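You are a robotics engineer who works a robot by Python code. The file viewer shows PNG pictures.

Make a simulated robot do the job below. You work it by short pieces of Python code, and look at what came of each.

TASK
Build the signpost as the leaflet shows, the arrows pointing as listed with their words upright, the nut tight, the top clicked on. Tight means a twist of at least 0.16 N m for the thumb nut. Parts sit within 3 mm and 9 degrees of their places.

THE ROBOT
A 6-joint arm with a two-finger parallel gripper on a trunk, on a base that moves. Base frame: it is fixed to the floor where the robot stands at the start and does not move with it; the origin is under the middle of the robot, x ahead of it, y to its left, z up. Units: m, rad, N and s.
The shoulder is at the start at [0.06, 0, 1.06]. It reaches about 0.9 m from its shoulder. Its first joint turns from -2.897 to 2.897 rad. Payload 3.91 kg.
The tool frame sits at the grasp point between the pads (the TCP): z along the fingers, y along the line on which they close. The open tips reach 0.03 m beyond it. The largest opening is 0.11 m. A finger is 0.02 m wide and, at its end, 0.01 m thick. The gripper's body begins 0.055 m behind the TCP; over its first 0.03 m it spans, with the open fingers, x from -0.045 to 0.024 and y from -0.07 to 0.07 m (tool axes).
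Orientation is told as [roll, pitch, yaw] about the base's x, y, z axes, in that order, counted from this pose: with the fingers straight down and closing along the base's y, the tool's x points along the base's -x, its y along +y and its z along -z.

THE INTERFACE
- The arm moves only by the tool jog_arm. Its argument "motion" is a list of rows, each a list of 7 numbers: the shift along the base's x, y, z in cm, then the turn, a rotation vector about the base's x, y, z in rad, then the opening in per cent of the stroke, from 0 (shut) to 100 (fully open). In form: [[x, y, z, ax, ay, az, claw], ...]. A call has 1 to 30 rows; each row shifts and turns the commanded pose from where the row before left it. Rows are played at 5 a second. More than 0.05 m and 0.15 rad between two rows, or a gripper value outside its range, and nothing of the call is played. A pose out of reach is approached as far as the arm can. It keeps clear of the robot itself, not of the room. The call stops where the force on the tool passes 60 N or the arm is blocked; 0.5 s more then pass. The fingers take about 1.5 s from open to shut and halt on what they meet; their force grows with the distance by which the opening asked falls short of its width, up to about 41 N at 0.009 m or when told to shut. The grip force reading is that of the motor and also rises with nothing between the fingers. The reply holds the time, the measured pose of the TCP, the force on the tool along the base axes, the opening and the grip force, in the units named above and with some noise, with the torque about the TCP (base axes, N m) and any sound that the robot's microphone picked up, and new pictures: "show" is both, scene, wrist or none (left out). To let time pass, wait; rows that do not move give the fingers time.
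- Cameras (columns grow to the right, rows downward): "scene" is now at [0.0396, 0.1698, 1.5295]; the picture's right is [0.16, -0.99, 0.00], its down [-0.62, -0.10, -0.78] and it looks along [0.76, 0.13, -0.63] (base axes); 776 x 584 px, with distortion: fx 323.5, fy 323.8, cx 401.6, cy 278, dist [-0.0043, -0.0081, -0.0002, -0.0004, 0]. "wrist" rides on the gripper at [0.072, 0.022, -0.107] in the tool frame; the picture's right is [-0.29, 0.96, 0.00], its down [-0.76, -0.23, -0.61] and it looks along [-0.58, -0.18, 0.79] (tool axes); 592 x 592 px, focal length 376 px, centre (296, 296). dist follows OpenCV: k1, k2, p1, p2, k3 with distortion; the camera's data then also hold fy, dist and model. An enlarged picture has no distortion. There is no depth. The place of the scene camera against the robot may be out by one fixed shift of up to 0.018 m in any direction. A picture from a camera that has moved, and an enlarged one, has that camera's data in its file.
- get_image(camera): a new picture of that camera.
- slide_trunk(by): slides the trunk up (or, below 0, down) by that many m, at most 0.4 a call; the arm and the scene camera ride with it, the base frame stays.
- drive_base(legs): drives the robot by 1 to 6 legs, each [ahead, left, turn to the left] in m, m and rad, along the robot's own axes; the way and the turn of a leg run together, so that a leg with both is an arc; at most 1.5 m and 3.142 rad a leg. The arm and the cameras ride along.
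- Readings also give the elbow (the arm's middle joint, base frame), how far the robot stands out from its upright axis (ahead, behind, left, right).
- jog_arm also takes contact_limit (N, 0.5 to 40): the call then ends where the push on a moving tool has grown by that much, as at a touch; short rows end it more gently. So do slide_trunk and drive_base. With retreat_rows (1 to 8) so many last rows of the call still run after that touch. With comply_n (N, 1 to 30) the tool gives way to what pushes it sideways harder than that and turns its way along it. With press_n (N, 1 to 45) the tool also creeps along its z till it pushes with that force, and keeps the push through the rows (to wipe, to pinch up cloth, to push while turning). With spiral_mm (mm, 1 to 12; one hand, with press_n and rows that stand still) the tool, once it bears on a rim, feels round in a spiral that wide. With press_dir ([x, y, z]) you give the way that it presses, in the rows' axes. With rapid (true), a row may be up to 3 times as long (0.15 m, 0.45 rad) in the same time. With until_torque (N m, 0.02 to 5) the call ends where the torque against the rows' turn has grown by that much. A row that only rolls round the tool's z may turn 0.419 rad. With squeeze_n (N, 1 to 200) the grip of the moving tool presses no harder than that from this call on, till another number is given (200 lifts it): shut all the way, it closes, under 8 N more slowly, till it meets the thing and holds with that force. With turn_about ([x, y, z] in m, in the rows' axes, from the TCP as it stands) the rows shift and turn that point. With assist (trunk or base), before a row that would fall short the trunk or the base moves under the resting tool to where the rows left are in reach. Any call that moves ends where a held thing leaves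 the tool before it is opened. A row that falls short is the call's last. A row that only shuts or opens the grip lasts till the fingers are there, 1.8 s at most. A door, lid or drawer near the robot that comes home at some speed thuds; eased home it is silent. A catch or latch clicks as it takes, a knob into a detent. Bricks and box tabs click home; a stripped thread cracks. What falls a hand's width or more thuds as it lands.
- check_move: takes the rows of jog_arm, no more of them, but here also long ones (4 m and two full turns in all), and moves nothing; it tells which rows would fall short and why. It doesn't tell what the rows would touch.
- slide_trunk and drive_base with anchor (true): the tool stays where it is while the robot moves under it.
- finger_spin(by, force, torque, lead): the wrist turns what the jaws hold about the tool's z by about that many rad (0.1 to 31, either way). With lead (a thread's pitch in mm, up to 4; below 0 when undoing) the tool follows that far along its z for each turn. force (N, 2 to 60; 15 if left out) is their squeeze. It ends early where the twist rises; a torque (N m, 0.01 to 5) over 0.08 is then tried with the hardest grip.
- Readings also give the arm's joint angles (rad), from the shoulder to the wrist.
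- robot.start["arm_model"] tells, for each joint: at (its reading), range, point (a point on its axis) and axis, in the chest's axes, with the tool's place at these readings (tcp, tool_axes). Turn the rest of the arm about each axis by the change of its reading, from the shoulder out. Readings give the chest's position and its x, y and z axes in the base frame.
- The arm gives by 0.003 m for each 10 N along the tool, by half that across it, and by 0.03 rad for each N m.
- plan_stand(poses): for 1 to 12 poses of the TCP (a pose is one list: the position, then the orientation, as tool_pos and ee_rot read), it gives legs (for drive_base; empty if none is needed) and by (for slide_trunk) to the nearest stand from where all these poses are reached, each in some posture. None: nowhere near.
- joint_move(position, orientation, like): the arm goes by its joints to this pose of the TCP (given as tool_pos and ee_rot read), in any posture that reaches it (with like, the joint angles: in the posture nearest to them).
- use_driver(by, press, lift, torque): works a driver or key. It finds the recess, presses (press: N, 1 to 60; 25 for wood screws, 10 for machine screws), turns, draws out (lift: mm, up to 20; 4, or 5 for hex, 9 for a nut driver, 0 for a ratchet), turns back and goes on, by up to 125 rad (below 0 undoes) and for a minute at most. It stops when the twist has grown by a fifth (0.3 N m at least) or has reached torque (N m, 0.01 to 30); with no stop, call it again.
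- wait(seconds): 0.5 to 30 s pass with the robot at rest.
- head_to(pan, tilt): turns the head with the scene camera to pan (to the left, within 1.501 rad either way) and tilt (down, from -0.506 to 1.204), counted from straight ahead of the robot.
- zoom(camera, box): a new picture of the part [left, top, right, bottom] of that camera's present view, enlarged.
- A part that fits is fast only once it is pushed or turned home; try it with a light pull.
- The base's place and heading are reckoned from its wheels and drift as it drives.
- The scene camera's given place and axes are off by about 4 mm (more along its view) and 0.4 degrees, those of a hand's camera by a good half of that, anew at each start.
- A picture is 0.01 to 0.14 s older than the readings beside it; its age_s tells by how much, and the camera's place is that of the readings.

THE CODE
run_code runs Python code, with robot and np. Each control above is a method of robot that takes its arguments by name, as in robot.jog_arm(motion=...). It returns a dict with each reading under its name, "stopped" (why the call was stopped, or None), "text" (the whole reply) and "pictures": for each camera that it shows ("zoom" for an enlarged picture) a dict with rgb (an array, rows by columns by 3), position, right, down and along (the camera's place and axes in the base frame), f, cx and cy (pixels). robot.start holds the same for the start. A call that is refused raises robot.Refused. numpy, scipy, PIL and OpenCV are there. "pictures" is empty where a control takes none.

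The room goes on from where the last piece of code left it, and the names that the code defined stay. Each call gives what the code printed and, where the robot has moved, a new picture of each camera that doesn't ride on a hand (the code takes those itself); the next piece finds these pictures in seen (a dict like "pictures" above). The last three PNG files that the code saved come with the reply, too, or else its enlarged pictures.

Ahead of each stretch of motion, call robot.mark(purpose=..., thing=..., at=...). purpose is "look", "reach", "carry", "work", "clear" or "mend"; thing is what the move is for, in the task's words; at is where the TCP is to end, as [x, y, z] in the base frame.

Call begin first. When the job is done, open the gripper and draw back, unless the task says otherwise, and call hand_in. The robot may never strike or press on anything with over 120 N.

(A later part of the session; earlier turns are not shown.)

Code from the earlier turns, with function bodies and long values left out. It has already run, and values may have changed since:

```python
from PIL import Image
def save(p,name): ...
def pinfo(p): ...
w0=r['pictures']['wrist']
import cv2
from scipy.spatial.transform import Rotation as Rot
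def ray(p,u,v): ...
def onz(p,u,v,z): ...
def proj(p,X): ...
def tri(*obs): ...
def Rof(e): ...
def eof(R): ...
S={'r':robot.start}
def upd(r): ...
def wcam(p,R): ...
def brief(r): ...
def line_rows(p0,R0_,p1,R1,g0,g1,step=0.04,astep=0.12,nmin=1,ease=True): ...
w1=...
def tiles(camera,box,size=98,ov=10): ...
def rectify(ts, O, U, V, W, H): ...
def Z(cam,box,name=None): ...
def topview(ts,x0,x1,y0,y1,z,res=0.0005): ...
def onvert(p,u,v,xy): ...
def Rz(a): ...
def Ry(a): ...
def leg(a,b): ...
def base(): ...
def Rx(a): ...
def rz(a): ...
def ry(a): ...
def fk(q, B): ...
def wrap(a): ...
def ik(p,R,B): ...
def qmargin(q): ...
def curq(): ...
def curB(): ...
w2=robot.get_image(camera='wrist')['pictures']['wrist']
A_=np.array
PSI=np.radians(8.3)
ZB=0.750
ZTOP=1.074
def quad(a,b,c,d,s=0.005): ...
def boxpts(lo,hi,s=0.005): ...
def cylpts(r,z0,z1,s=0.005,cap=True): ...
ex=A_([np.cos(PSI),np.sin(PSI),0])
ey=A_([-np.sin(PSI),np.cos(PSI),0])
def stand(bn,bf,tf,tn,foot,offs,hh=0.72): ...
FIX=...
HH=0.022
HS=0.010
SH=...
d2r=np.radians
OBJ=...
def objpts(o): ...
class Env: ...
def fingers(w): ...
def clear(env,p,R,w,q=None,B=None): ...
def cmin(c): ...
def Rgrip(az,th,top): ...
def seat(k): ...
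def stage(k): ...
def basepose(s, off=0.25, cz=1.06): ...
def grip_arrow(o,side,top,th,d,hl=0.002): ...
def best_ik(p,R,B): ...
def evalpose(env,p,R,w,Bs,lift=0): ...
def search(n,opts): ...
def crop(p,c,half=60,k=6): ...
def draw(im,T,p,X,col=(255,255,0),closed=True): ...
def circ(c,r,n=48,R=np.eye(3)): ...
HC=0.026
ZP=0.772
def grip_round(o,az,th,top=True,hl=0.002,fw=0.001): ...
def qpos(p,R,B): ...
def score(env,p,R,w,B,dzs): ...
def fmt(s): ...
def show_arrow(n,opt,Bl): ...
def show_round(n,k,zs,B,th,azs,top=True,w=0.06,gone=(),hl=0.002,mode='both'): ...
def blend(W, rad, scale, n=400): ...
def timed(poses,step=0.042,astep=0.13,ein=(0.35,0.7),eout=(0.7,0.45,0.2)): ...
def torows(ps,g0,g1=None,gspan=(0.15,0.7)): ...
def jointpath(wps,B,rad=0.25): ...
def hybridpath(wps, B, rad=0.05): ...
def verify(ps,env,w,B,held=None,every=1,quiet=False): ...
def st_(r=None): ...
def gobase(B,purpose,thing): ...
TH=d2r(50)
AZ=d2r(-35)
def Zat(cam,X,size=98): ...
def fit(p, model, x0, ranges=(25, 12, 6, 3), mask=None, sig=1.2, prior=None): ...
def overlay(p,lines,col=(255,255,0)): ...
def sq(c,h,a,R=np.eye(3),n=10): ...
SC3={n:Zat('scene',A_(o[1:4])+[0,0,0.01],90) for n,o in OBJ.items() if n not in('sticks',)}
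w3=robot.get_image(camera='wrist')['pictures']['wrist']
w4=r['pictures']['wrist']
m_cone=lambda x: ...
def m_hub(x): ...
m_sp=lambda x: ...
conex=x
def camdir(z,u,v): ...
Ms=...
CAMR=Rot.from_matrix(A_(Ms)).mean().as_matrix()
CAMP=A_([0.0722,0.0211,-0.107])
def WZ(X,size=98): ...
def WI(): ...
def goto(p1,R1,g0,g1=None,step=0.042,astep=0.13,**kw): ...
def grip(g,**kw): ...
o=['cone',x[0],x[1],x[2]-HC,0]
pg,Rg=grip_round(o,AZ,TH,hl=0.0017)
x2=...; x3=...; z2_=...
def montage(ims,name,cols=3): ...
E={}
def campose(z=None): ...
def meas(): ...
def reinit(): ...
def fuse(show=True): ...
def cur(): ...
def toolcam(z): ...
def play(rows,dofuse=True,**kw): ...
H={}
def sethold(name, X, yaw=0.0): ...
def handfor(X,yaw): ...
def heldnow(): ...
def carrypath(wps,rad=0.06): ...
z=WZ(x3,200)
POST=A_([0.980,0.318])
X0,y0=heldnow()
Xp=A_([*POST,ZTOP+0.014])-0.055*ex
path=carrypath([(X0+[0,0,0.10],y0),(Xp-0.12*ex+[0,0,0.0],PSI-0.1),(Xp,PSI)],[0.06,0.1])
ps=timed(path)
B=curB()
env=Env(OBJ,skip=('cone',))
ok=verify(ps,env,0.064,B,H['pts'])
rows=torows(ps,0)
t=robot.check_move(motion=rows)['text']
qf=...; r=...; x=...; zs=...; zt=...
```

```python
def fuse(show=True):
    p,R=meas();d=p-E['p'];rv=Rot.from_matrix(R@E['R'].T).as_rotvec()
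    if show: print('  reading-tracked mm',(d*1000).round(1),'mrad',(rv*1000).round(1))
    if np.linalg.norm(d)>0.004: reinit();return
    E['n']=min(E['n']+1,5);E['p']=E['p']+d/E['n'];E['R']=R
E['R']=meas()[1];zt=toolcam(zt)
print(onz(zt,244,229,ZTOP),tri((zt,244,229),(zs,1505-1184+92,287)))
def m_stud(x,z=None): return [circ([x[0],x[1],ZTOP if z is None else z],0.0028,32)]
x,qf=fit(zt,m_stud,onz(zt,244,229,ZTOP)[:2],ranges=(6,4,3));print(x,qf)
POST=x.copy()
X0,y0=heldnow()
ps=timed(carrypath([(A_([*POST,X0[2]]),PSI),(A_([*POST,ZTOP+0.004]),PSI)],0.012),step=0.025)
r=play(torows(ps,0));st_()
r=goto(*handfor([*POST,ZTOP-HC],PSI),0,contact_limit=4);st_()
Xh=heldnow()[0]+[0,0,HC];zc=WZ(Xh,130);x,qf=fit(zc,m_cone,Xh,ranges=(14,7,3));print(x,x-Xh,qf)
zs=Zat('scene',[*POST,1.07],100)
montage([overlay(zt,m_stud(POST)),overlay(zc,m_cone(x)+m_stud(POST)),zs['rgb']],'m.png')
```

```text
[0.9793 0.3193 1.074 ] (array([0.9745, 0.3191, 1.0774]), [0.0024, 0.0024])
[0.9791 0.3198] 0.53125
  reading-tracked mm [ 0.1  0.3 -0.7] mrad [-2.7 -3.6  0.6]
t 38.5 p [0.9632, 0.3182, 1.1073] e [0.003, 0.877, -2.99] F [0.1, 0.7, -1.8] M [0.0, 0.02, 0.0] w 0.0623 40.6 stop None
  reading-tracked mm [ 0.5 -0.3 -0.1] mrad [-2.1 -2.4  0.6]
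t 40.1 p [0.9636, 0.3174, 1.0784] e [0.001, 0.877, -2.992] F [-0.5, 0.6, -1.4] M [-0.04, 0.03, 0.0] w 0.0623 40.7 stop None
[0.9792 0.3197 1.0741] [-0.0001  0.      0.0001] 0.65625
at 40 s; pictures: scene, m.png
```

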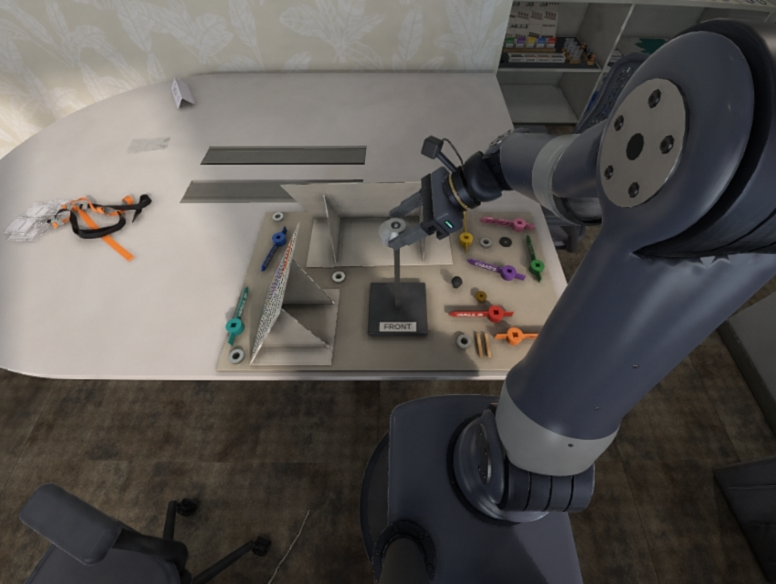

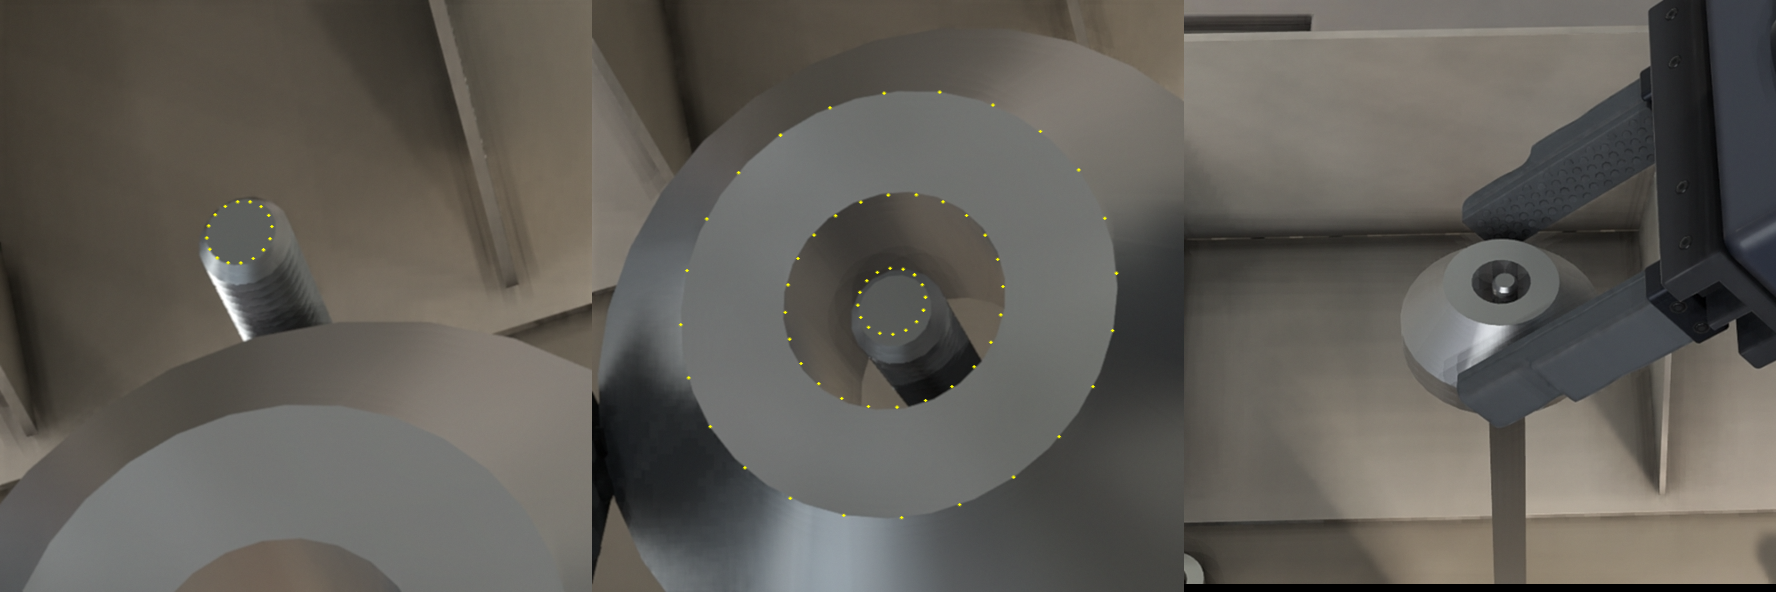

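```python
xs=onz(zc,302,307,ZTOP);print(xs,x)
POST=POST+(xs-x)[:2]*1.15;print(POST)
def slide(zend,yaw,g=0,lim=5,first=0.012,**kw):
    X,y=heldnow();p,R=cur()
    p1,R1=handfor([*POST,X[2]],yaw);rv=Rot.from_matrix(R1@R.T).as_rotvec()
    if np.linalg.norm(rv)<0.004: rv*=0;p1=p+A_([*(POST-X[:2]),0])
    d=p1-p;dz=zend-X[2];rows=[[d[0]*100,d[1]*100,d[2]*100-0.2,*rv,g]];dz+=0.002
    n=int(np.ceil(-dz/0.04))
    rows+=[[0,0,dz/n*100,0,0,0,g]]*n
    return play([[float(v) for v in w] for w in rows],contact_limit=lim,**kw)
r=slide(ZP-0.003,PSI);st_();print(r['text']);print(heldnow())
zs=Zat('scene',heldnow()[0],130)
montage([WI()['rgb'],zs['rgb']],'m.png')
```

```text
[0.9786 0.3196 1.074 ] [0.9792 0.3197 1.0741]
[0.9784 0.3197]
STOPPED stopped in row 8: the force on the tool changed by as much as was asked; the commanded pose now lies on the row's line, as far along as the tool got
t 52.1 p [0.9621, 0.317, 0.801] e [-0.006, 0.876, -2.994] F [-0.4, -0.1, -1.3] M [-0.02, -0.06, 0.05] w 0.0623 40.4 stop stopped in row 8: the force on the tool changed by as much as was asked; the commanded pose now lies on the row's line, as far along as the tool got
clock: 52.1
tool_pos: [0.9621, 0.317, 0.801]
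ee_rot: [-0.006, 0.876, -2.994]
ft_force: [-0.4, -0.1, -1.3]
moment: [-0.02, -0.06, 0.05]
grip_width: 0.0623
finger_force: 40.4
joint angles: [0.017, 1.058, 0.0, 1.81, 1.325, 0.913, 0.351]
elbow: [0.7989, 0.3535, 1.2649]
joints allow a turn about the tool's z of: [2.618, -3.316]
trunk travel left (down, up): [-0.5, 0.09]
robot x, y, heading: [0.7489, 0.7134, -1.427]
stands out: [0.48, 0.296, 0.296, 0.296]
chest position: [0.7518, 0.7128, 1.0604]
chest axes: [[0.145, -0.9894, -0.0009], [0.9894, 0.145, -0.0005], [0.0006, -0.0008, 1.0]]
head pan, tilt: [-0.002, 0.979]
stopped in row 8: the force on the tool changed by as much as was asked; the commanded pose now lies on the row's line, as far along as the tool got
(array([0.9783, 0.3189, 0.7716]), np.float64(0.1473528740536112))
at 52 s; pictures: scene, m.png
```

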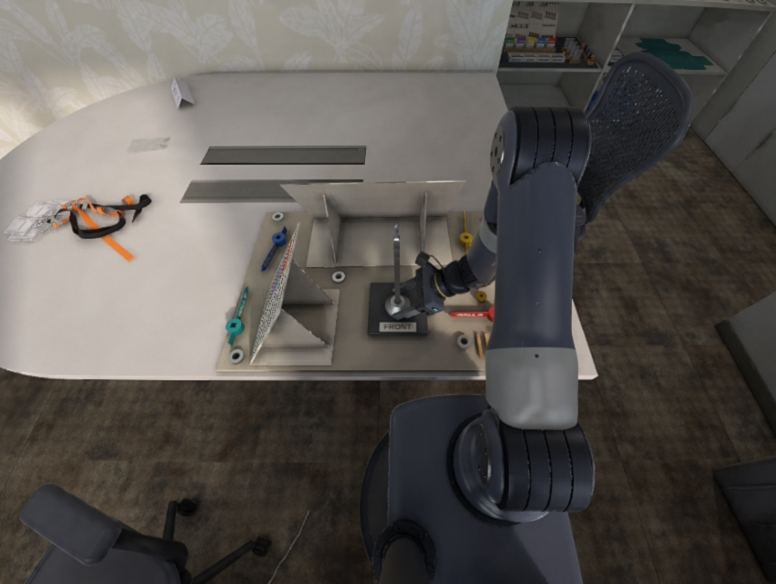

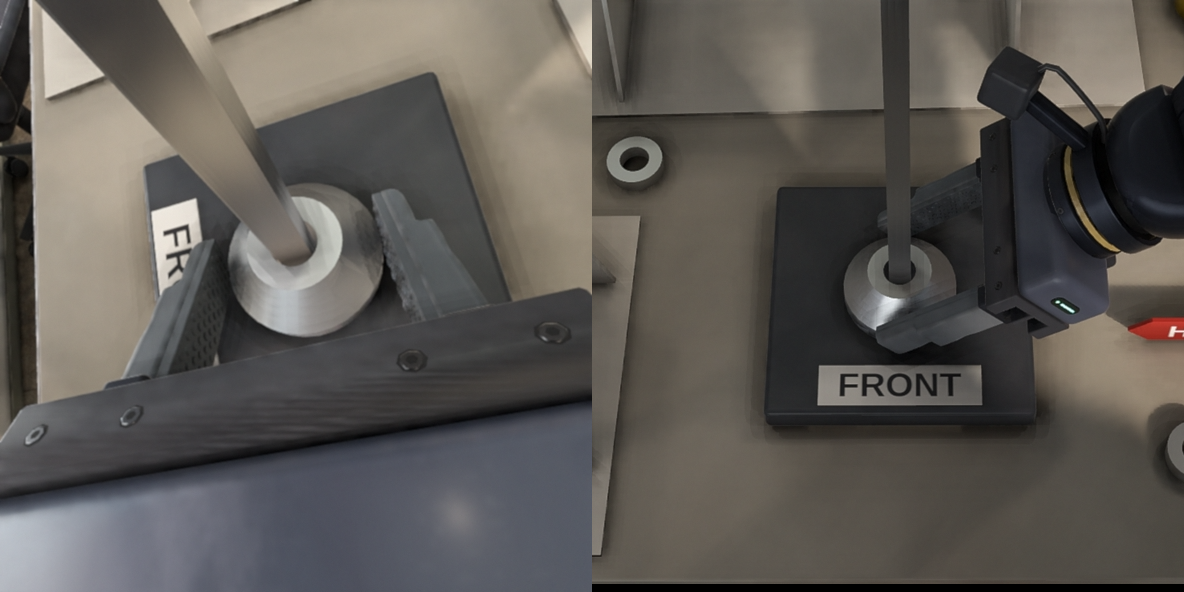

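```python
def dirv(a): return A_([np.cos(a),np.sin(a),0.])
UP=A_([0,0,1.])
def pct(w): return float(np.clip(w/0.11*100,0,100))
def placed(name,z,yaw=0.): OBJ[name][1:]=[POST[0],POST[1],z,yaw];H.clear()
def setpost():
    FIX['post']=np.vstack([boxpts((-.006,-.006,ZP),(.006,.006,1.04),0.003),cylpts(0.004,1.04,ZTOP,0.003)])@rz(PSI).T+A_([*POST,0])
    FIX['plate']=boxpts((-.07,-.07,ZB),(.07,.07,ZP))@rz(PSI).T+A_([*POST,0])
def travel(wps,g0,g1,w=None,rad=0.06,gspan=(0.3,0.8),go=True,marks=None,skip=()):
    B=curB();ps=timed(hybridpath([cur()]+wps,B,rad));env=Env(OBJ,skip=skip)
    ok=verify(ps,env,w or max(g0,g1)*0.0011,B);rows=torows(ps,g0,g1,gspan)
    t=robot.check_move(motion=rows[:30])['text'];print(len(rows),t)
    if not(ok and 'every row' in t and go): print('NOT PLAYED');return None
    if marks: robot.mark(**marks)
    r=play(rows);st_();return r
setpost()
for n,v in dict(green=(0.6123,0.1317,-81.5),purple=(0.6913,0.1647,-13.8),red=(0.7299,0.3002,8.1),orange=(0.684,0.3557,188.7)).items(): OBJ[n][1:]=[v[0],v[1],0.7515,d2r(v[2])]
placed('cone',ZP)
p,R=cur()
robot.mark(purpose='clear',thing='foot cone',at=(p-0.06*ex+0.05*UP).tolist())
r=grip(73);st_()
GO=('tail',True,d2r(40),0.030)
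pg,Rg=grip_arrow(OBJ['green'],*GO);pre=pg+0.045*UP-0.012*dirv(OBJ['green'][4])
r=travel([(p-0.07*ex+0.06*UP,R),(pre+0.06*UP+0.03*ex,Rg),(pre,Rg)],73,24,marks=dict(purpose='reach',thing='green EXIT arrow',at=pg.tolist()))
def look_hub(n,size=130,ranges=(20,10,5,3)):
    o=OBJ[n];X=A_(o[1:4])+HH*UP;z=WZ(X,size);x,qf=fit(z,m_hub,[*X,o[4]],ranges=ranges)
    print(n,x,np.degrees(x[3]),'q',qf,'moved',((x[:3]-X)*1000).round(1));return x,qf,overlay(z,m_hub(x))
if r:
    x,qf,im=look_hub('green');montage([WI()['rgb'],im],'m.png')
```

```text
t 52.7 p [0.9625, 0.3166, 0.8012] e [-0.007, 0.875, -2.993] F [-0.4, -0.2, 0.0] M [-0.04, 0.01, -0.01] w 0.0804 0.0 stop None
margin 0.67 q5min 0.40 dq 0.09 {'body': (0.035, 'plate', 0.0), 'cam': (0.032, 'post', 0.0), 'fing': (0.002, 'plate', 0.0), 'arm': (0.06, '-', 0.05)}
18 every row is in reach
  reading-tracked mm [0.3 2.4 0.1] mrad [ 0.6 -4.3  2.7]
t 57.6 p [0.6033, 0.1942, 0.8288] e [-0.008, 0.699, 1.718] F [0.5, 1.3, -0.4] M [0.01, -0.01, -0.02] w 0.0264 0.1 stop None
green [ 0.6135  0.1285  0.7695 -1.4066] -80.59343514774415 q 0.1590909090909091 moved [ 1.2 -3.2 -4. ]
at 58 s; pictures: scene, m.png
```

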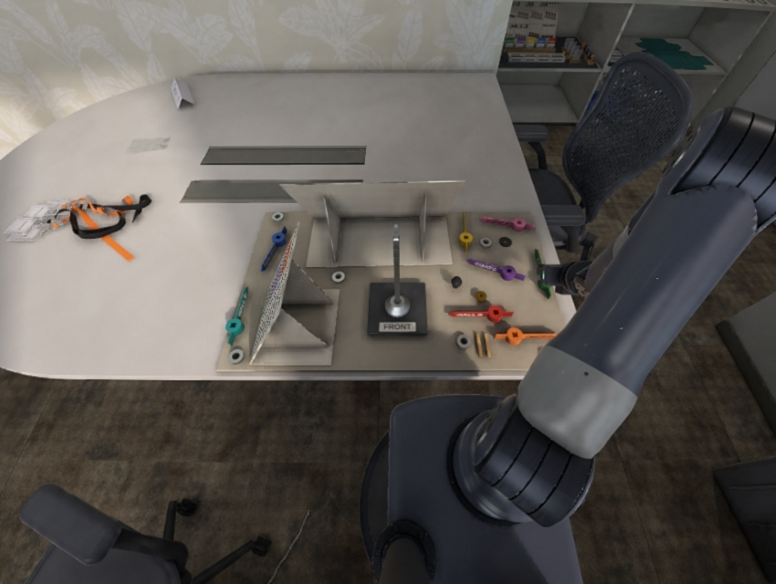

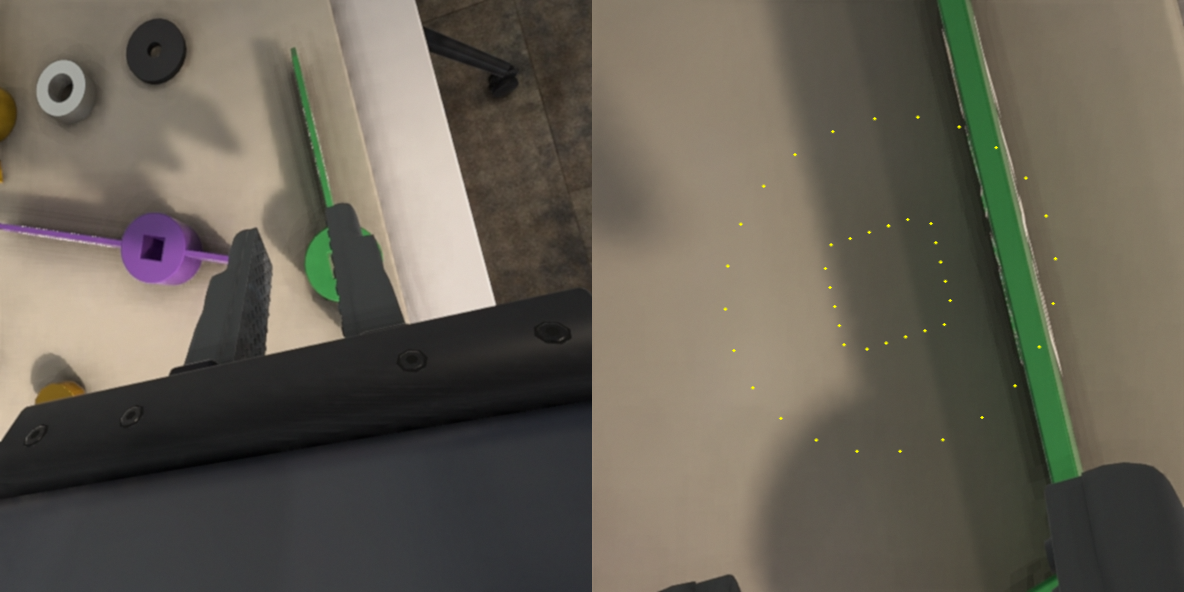

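```python
wi=WI()
for n,(u,v,h) in dict(purple=(153,247,.022),washer=(155,50,.004),sC=(61,87,.01),greenhub=(344,262,.022),greentip=(294,49,.011)).items(): print(n,onz(wi,u,v,0.7515+h),OBJ.get(n))
a=Z('scene',[470,215,600,345]);
print(S['r']['text'])
b=rectify([a],A_([0.80,0.42,0.7735]),A_([-0.28,0,0]),A_([0,-0.45,0]),370,592)[::-1]
montage([a['rgb'],SC3['green']['rgb'],WZ(onz(wi,344,262,0.7735),200)['rgb']],'m.png')
```

```text
purple [0.6912 0.164  0.7735] ['arrow', 0.6913, 0.1647, 0.7515, np.float64(-0.24085543677521748)]
washer [0.6928 0.0426 0.7555] ['washer', 0.692, 0.047, 0.75, 0]
sC [0.7533 0.0571 0.7615] ['spacer', 0.751, 0.064, 0.75, 0]
greenhub [0.5904 0.1821 0.7735] None
greentip [0.6083 0.0647 0.7625] None
clock: 57.6
tool_pos: [0.6033, 0.1942, 0.8288]
ee_rot: [-0.008, 0.699, 1.718]
ft_force: [0.5, 1.3, -0.4]
moment: [0.01, -0.01, -0.02]
grip_width: 0.0264
finger_force: 0.1
joint angles: [0.639, 0.913, 0.0, 1.824, 1.984, 0.438, 0.6]
elbow: [0.6321, 0.4148, 1.3051]
joints allow a turn about the tool's z of: [2.443, -3.491]
trunk travel left (down, up): [-0.5, 0.09]
robot x, y, heading: [0.7489, 0.7135, -1.427]
stands out: [0.52, 0.296, 0.296, 0.296]
chest position: [0.7504, 0.7123, 1.06]
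chest axes: [[0.145, -0.9894, -0.0006], [0.9894, 0.145, 0.0002], [-0.0001, -0.0007, 1.0]]
head pan, tilt: [-0.002, 0.979]
at 58 s; pictures: m.png
```

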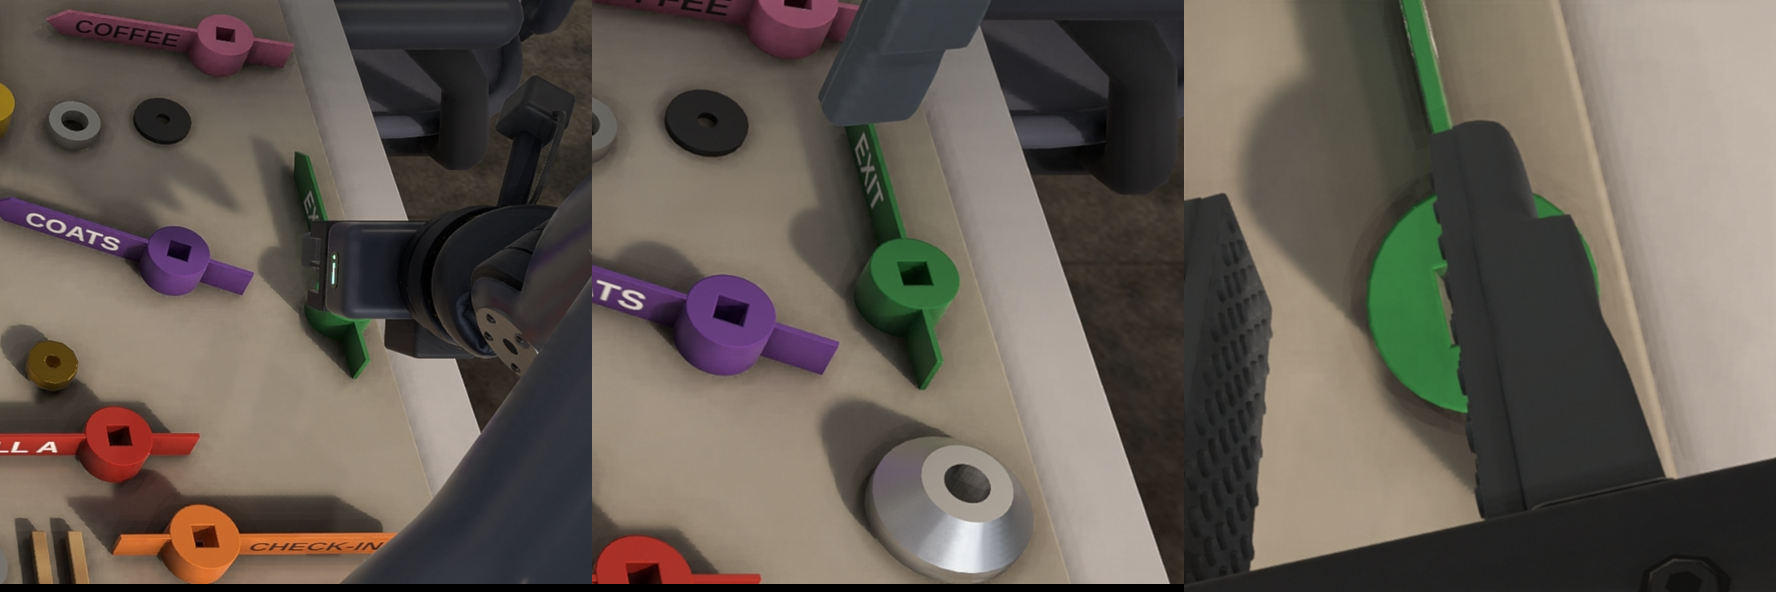

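```python
OBJ['green'][1:]=[0.5904,0.1821,0.7515,d2r(-81.3)]
OBJ['washer'][1:3]=[0.6928,0.0426];OBJ['sC'][1:3]=[0.7533,0.0571]
pg,Rg=grip_arrow(OBJ['green'],*GO);pre=pg+0.028*UP-0.010*dirv(OBJ['green'][4])
p,R=cur()
r=travel([(pre+0.012*UP+0.01*dirv(OBJ['green'][4]),Rg),(pre,Rg)],24,24,rad=0.02,marks=dict(purpose='mend',thing='green EXIT arrow',at=pg.tolist()))
if r:
    x,qf,im=look_hub('green');montage([WI()['rgb'],im],'m.png')
```

```text
margin 0.74 q5min 0.44 dq 0.06 {'body': (0.059, 'orange', 0.8), 'cam': (0.06, '-', 0.0), 'fing': (0.015, 'green', 0.8), 'arm': (0.06, '-', 0.0)}
4 every row is in reach
  reading-tracked mm [-0.4 -0.1  0.5] mrad [ 0.1  4.4 -1. ]
t 58.8 p [0.5804, 0.2411, 0.8117] e [0.005, 0.698, 1.724] F [-0.4, 0.4, -0.4] M [0.0, -0.01, -0.04] w 0.0264 0.2 stop None
green [ 0.5904  0.1823  0.7734 -1.4165] -81.15890355300876 q 0.9204545454545454 moved [-0.   0.2 -0.1]
at 59 s; pictures: scene, m.png
```

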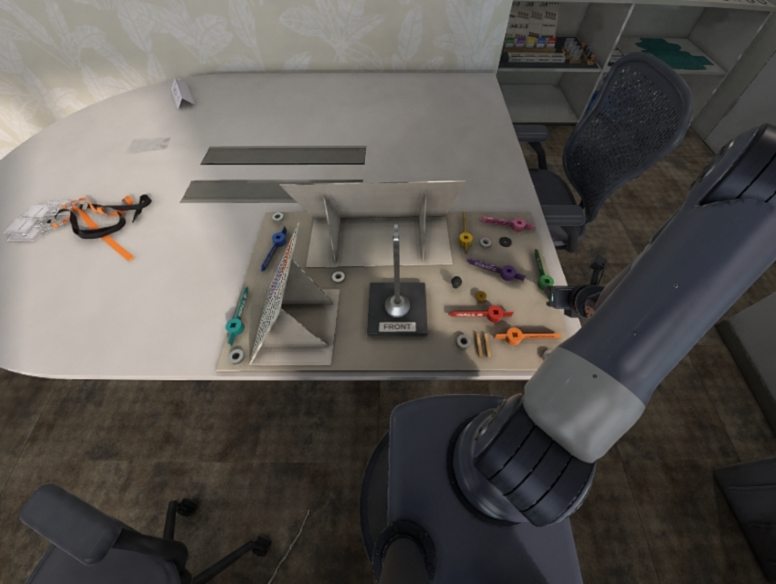

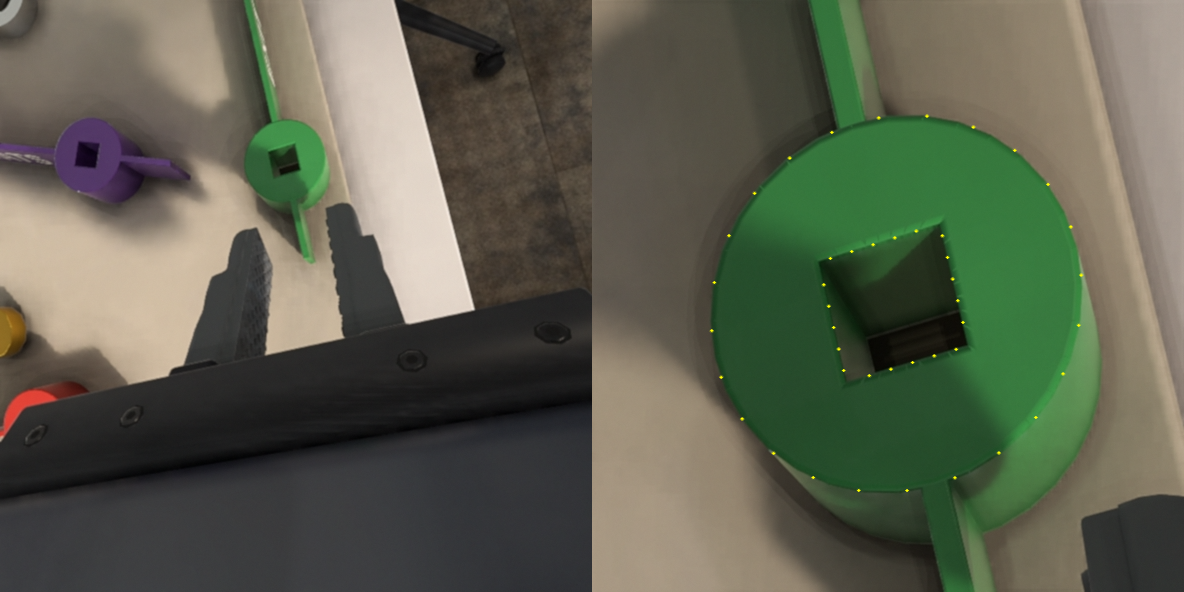

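```python
def take_arrow(n,x,opt,g=24,thing=None):
    OBJ[n][1:]=[x[0],x[1],x[2]-HH,x[3]]
    pg,Rg=grip_arrow(OBJ[n],*opt)
    robot.mark(purpose='reach',thing=thing,at=pg.tolist())
    r=goto(pg,Rg,g,g*0.7,contact_limit=4);st_()
    if r['stopped']: return None
    r=grip(0);st_();return r
def carry_to(wps,rad,w,thing,zend,yawend,go=True):
    ps=timed(carrypath(wps,rad));B=curB();env=Env(OBJ,skip=(H['name'],))
    ok=verify(ps,env,w,B,H['pts']);rows=torows(ps,0);t=robot.check_move(motion=rows[:30])['text'];print(len(rows),t)
    if not(ok and 'every row' in t and go): print('NOT PLAYED');return None
    robot.mark(purpose='carry',thing=thing,at=handfor([*POST,zend],yawend)[0].tolist())
    r=play(rows);st_();return r
def held_hub(size=140):
    X,y=heldnow();X=X+HH*UP;z=WZ(X,size);x,qf=fit(z,m_hub,[*X,y],ranges=(16,8,4,3))
    print('held hub moved mm',((x[:3]-X)*1000).round(1),'deg %.2f'%np.degrees(x[3]-y),'q',qf);return x,qf,z
if take_arrow('green',x,GO,thing='green EXIT arrow'):
    x,qf,im=look_hub('green',140);sethold('green',x[:3]-HH*UP,x[3]);print(H['c'])
    X0,y0=heldnow()
    if qf>0.6:
        r=carry_to([(X0+0.12*UP,y0),(A_([*POST,ZTOP+0.014])-0.14*ex+0.0*ey,PSI-0.15),(A_([*POST,ZTOP+0.012])-0.04*ex+0.012*ey,PSI)],[0.06,0.08],0.003,'green EXIT arrow',seat(0),PSI)
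        if r:
            x,qf,zh=held_hub();zt=WZ([*POST,1.066],98)
            montage([WI()['rgb'],overlay(zh,m_hub(x)),overlay(zt,m_stud(POST))],'m.png')
```

```text
reading-tracked mm [ 0.3 -1.  -0.9] mrad [ 1.4  5.1 -4.9]
t 60.5 p [0.5829, 0.2299, 0.7823] e [0.007, 0.697, 1.723] F [0.1, 0.2, -0.1] M [-0.02, -0.01, 0.03] w 0.0192 0.1 stop None
t 61.0 p [0.5826, 0.2303, 0.7827] e [0.003, 0.695, 1.733] F [-0.2, 0.5, 0.3] M [0.01, 0.01, 0.02] w 0.0018 40.3 stop None
green [ 0.5898  0.1821  0.7732 -1.4219] -81.47157707572721 q 0.9204545454545454 moved [-0.5 -0.1 -0.1]
[0.0176 0.0002 0.0555]
margin 0.58 q5min 0.46 dq 0.28 {'body': (0.043, 'orange', 0.0), 'cam': (0.06, '-', 0.0), 'fing': (0.058, 'purple', 0.0), 'arm': (0.06, '-', 0.05), 'held': (0.014, 'post', 0.84)}
18 every row is in reach
  reading-tracked mm [-0.3 -0.  -0.3] mrad [ 4.1 -2.2  1.1]
t 65.7 p [0.8879, 0.3192, 1.1178] e [0.0, 0.699, -2.993] F [0.6, 0.7, 0.2] M [-0.02, 0.0, 0.04] w 0.0018 41.1 stop None
held hub moved mm [-0.  -0.   0.3] deg -0.23 q 0.9090909090909091
at 66 s; pictures: scene, m.png
```

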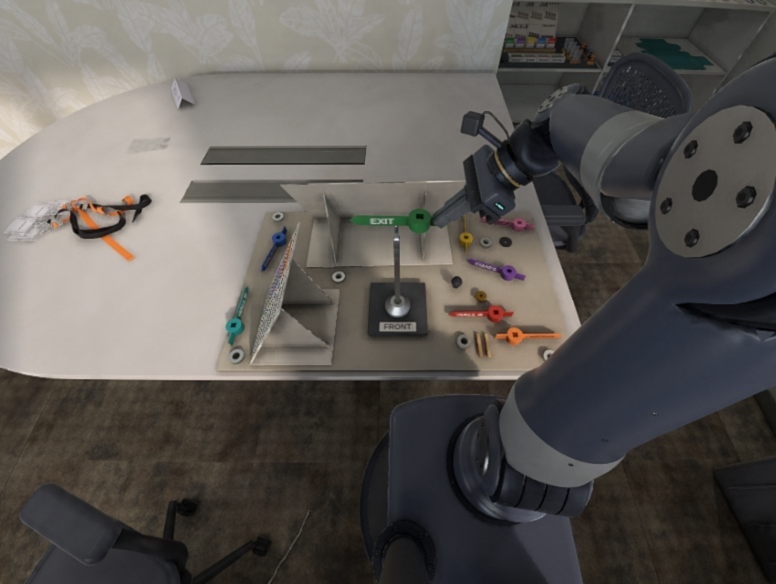

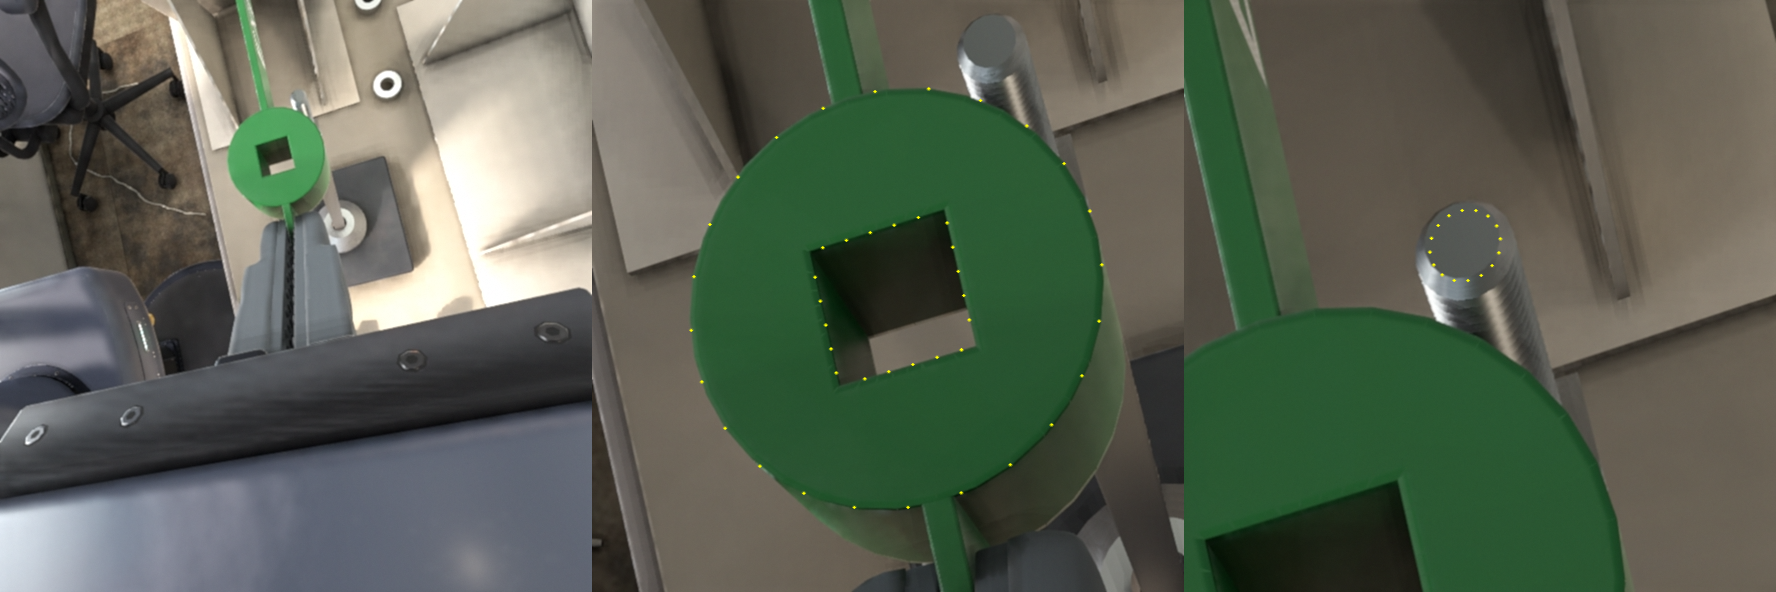

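```python
def over_and_in(yaw,h):
    X0,y0=heldnow()
    if np.linalg.norm(X0[:2]-POST)>0.002:
        ps=timed(carrypath([(A_([*POST,X0[2]]),yaw),(A_([*POST,ZTOP+0.004]),yaw)],0.012),step=0.025)
        r=play(torows(ps,0),dofuse=False)
    r=goto(*handfor([*POST,ZTOP-h],yaw),0,contact_limit=4);st_();return r
def stud_check(model,size=130):
    X,y=heldnow();h=dict(arrow=HH,spacer=HS,cone=HC)[OBJ[H['name']][0]];X=X+h*UP;z=WZ(X,size)
    x,qf=fit(z,model,[*X,y] if model is m_hub else X,ranges=(12,6,3))
    m2=lambda s:[circ([s[0],s[1],ZTOP],0.0028,32)]
    s,qs=fit(z,m2,POST,ranges=(12,8,4,3))
    print('part',x,qf,'stud',s,qs,'stud-part mm',((s-x[:2])*1000).round(2))
    zs=Zat('scene',[*POST,1.07],60)
    return x,s,qf,qs,[overlay(z,model(x)+m2(s)),zs['rgb']]
r=over_and_in(PSI,HH)
x,s,qf,qs,ims=stud_check(m_hub);montage(ims,'m.png')
```

```text
reading-tracked mm [ 0.7  0.4 -0.8] mrad [-1.6  0.4  2.5]
t 68.3 p [0.9301, 0.3134, 1.0821] e [0.007, 0.696, -2.988] F [-1.5, -0.1, -0.9] M [-0.02, 0.01, 0.0] w 0.0018 40.6 stop None
part [0.9786 0.32   1.0739 0.1463] 0.9204545454545454 stud [0.9787 0.3188] 0.40625 stud-part mm [ 0.09 -1.15]
at 68 s; pictures: scene, m.png
```

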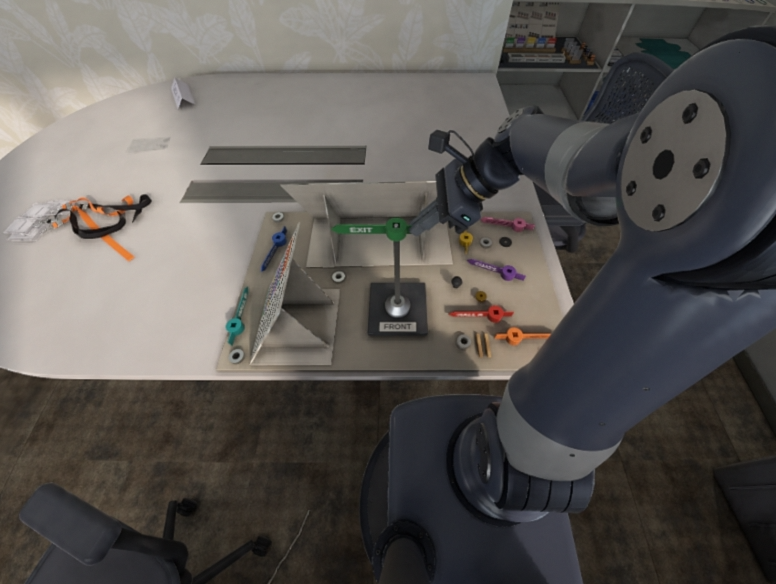

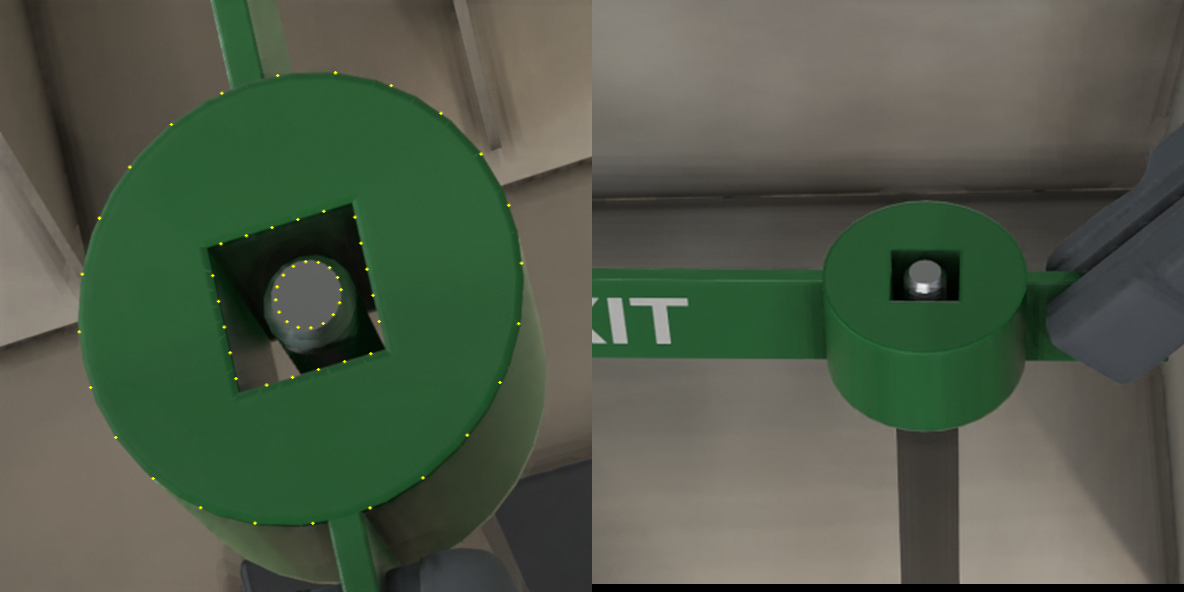

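```python
POST=heldnow()[0][:2]+(s-x[:2]);print(POST)
r=slide(seat(0)-0.003,PSI);st_();print(heldnow(),seat(0))
zs=Zat('scene',heldnow()[0],130)
montage([WI()['rgb'],zs['rgb']],'m.png')
```

```text
[0.9786 0.3187]
STOPPED stopped in row 8: the force on the tool changed by as much as was asked; the commanded pose now lies on the row's line, as far along as the tool got
t 79.6 p [0.9307, 0.3126, 0.8289] e [0.007, 0.694, -2.986] F [-1.7, 2.0, -0.4] M [0.05, 0.01, 0.12] w 0.0018 40.7 stop stopped in row 8: the force on the tool changed by as much as was asked; the commanded pose now lies on the row's line, as far along as the tool got
(array([0.9793, 0.3194, 0.7968]), np.float64(0.15057921070893915)) 0.798
at 80 s; pictures: scene, m.png
```

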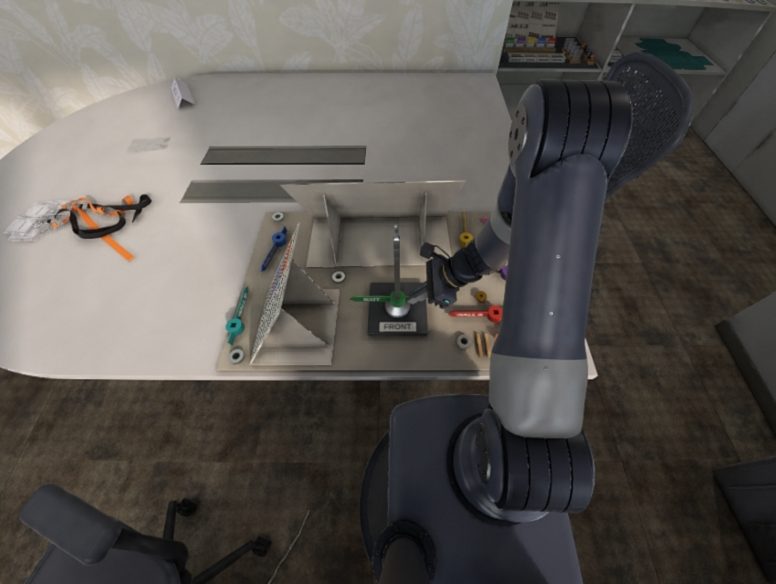

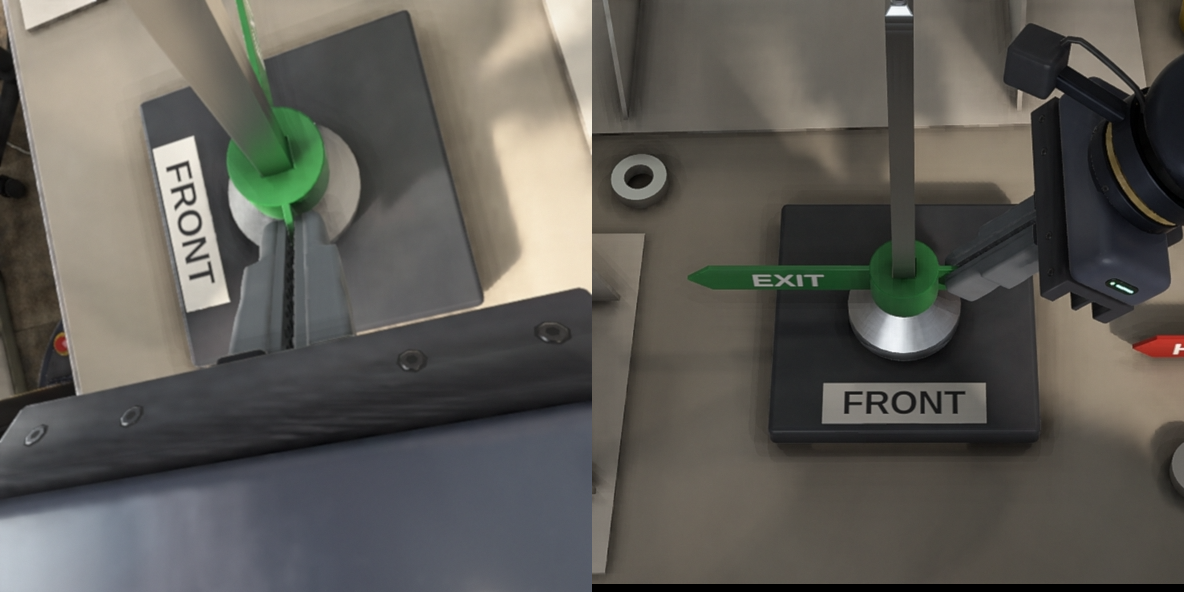

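```python
def release(name,z,yaw,g,thing,back):
    p,R=cur();robot.mark(purpose='clear',thing=thing,at=(p+back).tolist())
    r=grip(g);placed(name,z,yaw);setpost();return p,R
def look_sp(n,size=130,ranges=(24,12,6,3)):
    o=OBJ[n];X=A_(o[1:4])+HS*UP;z=WZ(X,size);x,qf=fit(z,m_sp,X,ranges=ranges)
    print(n,x,'q',qf,'moved',((x-X)*1000).round(1));return x,qf,overlay(z,m_sp(x))
ZB=0.751
for n,o in OBJ.items():
    if n not in('cone','green'): o[3]=ZB
OBJ['sA'][1:3]=[0.5995,0.397]
back=-0.06*ex+0.06*UP
p,R=release('green',seat(0),PSI,16,'green EXIT arrow',back)
AZ=d2r(-45);TH=d2r(50)
pg,Rg=grip_round(OBJ['sA'],AZ,TH);pre=pg+0.035*UP-0.015*dirv(AZ)
r=travel([(p+back,R),(pre+0.05*UP+0.04*ex-0.02*ey,Rg),(pre,Rg)],16,50,w=0.05,marks=dict(purpose='reach',thing='spacer',at=pg.tolist()))
if r:
    x,qf,im=look_sp('sA');montage([WI()['rgb'],im,Zat('scene',[*POST,0.81],90)['rgb']],'m.png')
```

```text
margin 0.53 q5min 0.79 dq 0.15 {'body': (0.059, 'post', 0.0), 'cam': (0.04, 'post', 0.0), 'fing': (0.013, 'green', 0.0), 'arm': (0.06, '-', 0.0)}
13 every row is in reach
  reading-tracked mm [-0.9 -1.6  1. ] mrad [-3.1 -6.6 -0.5]
t 85.0 p [0.5758, 0.4172, 0.8164] e [-0.006, 0.88, 2.351] F [0.4, -0.4, 0.5] M [0.0, -0.02, 0.03] w 0.0552 0.1 stop None
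sA [0.5983 0.3956 0.762 ] q 0.9791666666666666 moved [-1.2 -1.4  1. ]
at 85 s; pictures: scene, m.png
```

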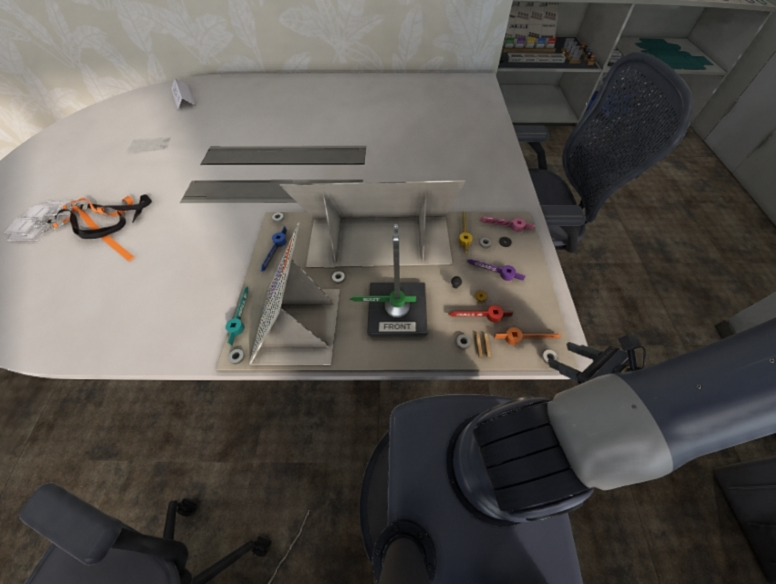

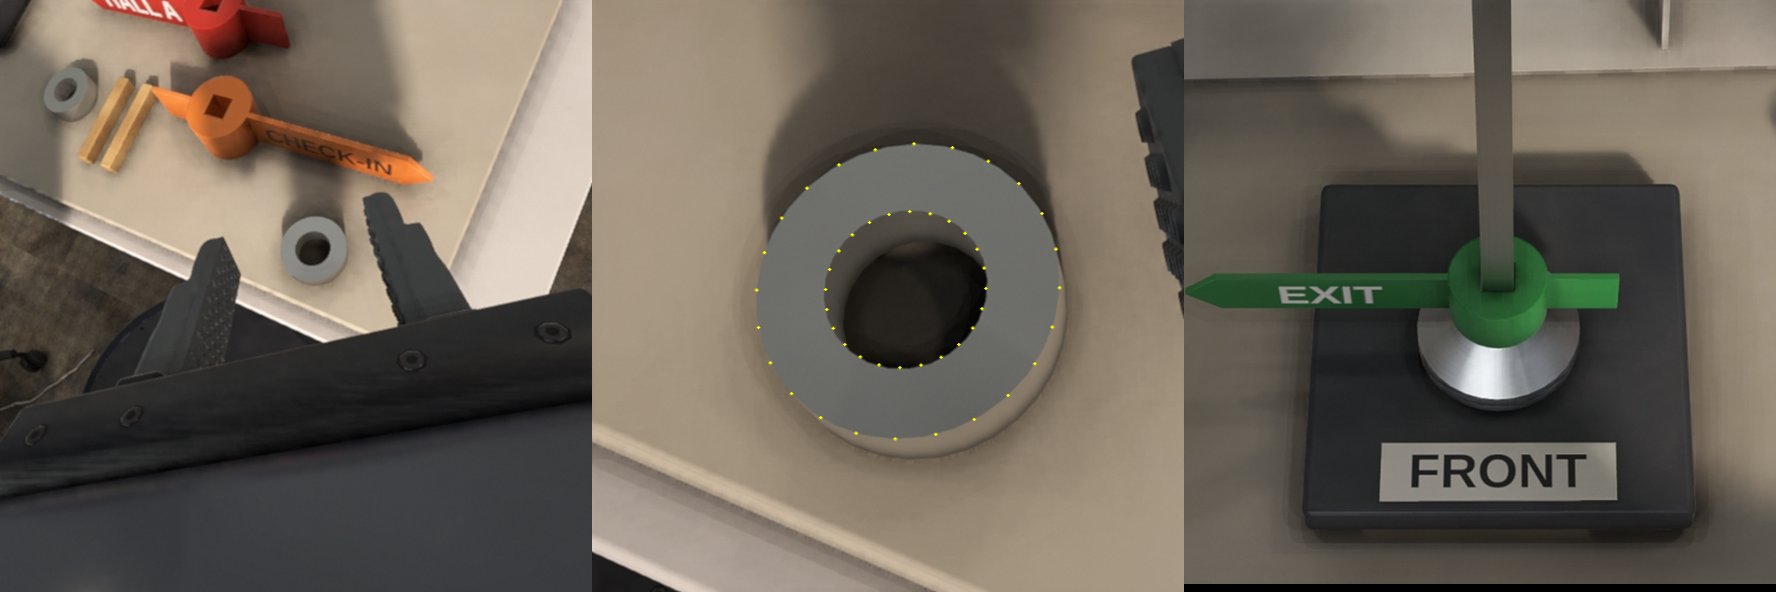

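```python
def take_round(n,x,az,th,top=True,g=50,g1=42,thing='spacer',hl=0.0015):
    OBJ[n][1:]=[x[0],x[1],x[2]-HS,0]
    pg,Rg=grip_round(OBJ[n],az,th,top,hl=hl)
    robot.mark(purpose='reach',thing=thing,at=pg.tolist())
    r=goto(pg,Rg,g,g1,contact_limit=4);st_()
    if r['stopped']: return None
    r=grip(0);st_()
    x,qf,im=look_sp(n,140,(16,8,4,3));sethold(n,x-HS*UP,az);print(H['c']);return qf
def P3(z): return A_([*POST,z])
qf=take_round('sA',x,AZ,TH)
if qf and qf>0.6:
    X0,y0=heldnow()
    r=carry_to([(X0+0.13*UP,y0),(P3(ZTOP+0.03)-0.11*ex,PSI-0.1),(P3(ZTOP+0.025),PSI),(P3(ZTOP+0.006),PSI)],[0.07,0.08,0.02],0.034,'spacer',seat(0)+HH,PSI)
    if r:
        r=over_and_in(PSI,HS);x,s,qf,qs,ims=stud_check(m_sp);montage(ims,'m.png')
```

```text
reading-tracked mm [ 0.6  0.7 -0.4] mrad [ 2.2  6.6 -2.1]
t 87.0 p [0.5874, 0.4076, 0.7805] e [0.005, 0.867, 2.358] F [0.4, 0.8, 0.8] M [0.0, -0.04, -0.01] w 0.0471 0.1 stop None
t 87.8 p [0.5872, 0.4076, 0.7801] e [0.003, 0.867, 2.358] F [-0.9, -0.6, 0.9] M [-0.02, 0.0, -0.02] w 0.0325 41.2 stop None
sA [0.5982 0.396  0.7622] q 0.84375 moved [-0.1  0.4  0.1]
[-0.0116 -0.      0.0299]
margin 0.57 q5min 0.90 dq 0.14 {'body': (np.float64(0.031), 'board', 0.0), 'cam': (0.06, '-', 0.0), 'fing': (0.015, 'post', 0.94), 'arm': (0.06, '-', 0.0), 'held': (0.006, 'post', 0.94)}
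17 every row is in reach
  reading-tracked mm [ 0.  -0.3  1. ] mrad [ 3.7 -1.1  3.6]
t 92.4 p [0.9631, 0.3166, 1.1093] e [-0.002, 0.868, -2.997] F [-0.5, 0.0, -0.5] M [0.0, 0.03, 0.0] w 0.0325 41.1 stop None
  reading-tracked mm [-0.8 -0.2  1.3] mrad [-3.5 -0.6 -2.9]
t 93.5 p [0.962, 0.3159, 1.0938] e [0.009, 0.867, -2.994] F [-0.6, 0.2, 0.5] M [-0.02, 0.01, 0.01] w 0.0325 41.3 stop None
part [0.9786 0.3186 1.0739] 0.625 stud [0.9791 0.3189] 0.25 stud-part mm [0.55 0.37]
at 93 s; pictures: scene, m.png
```

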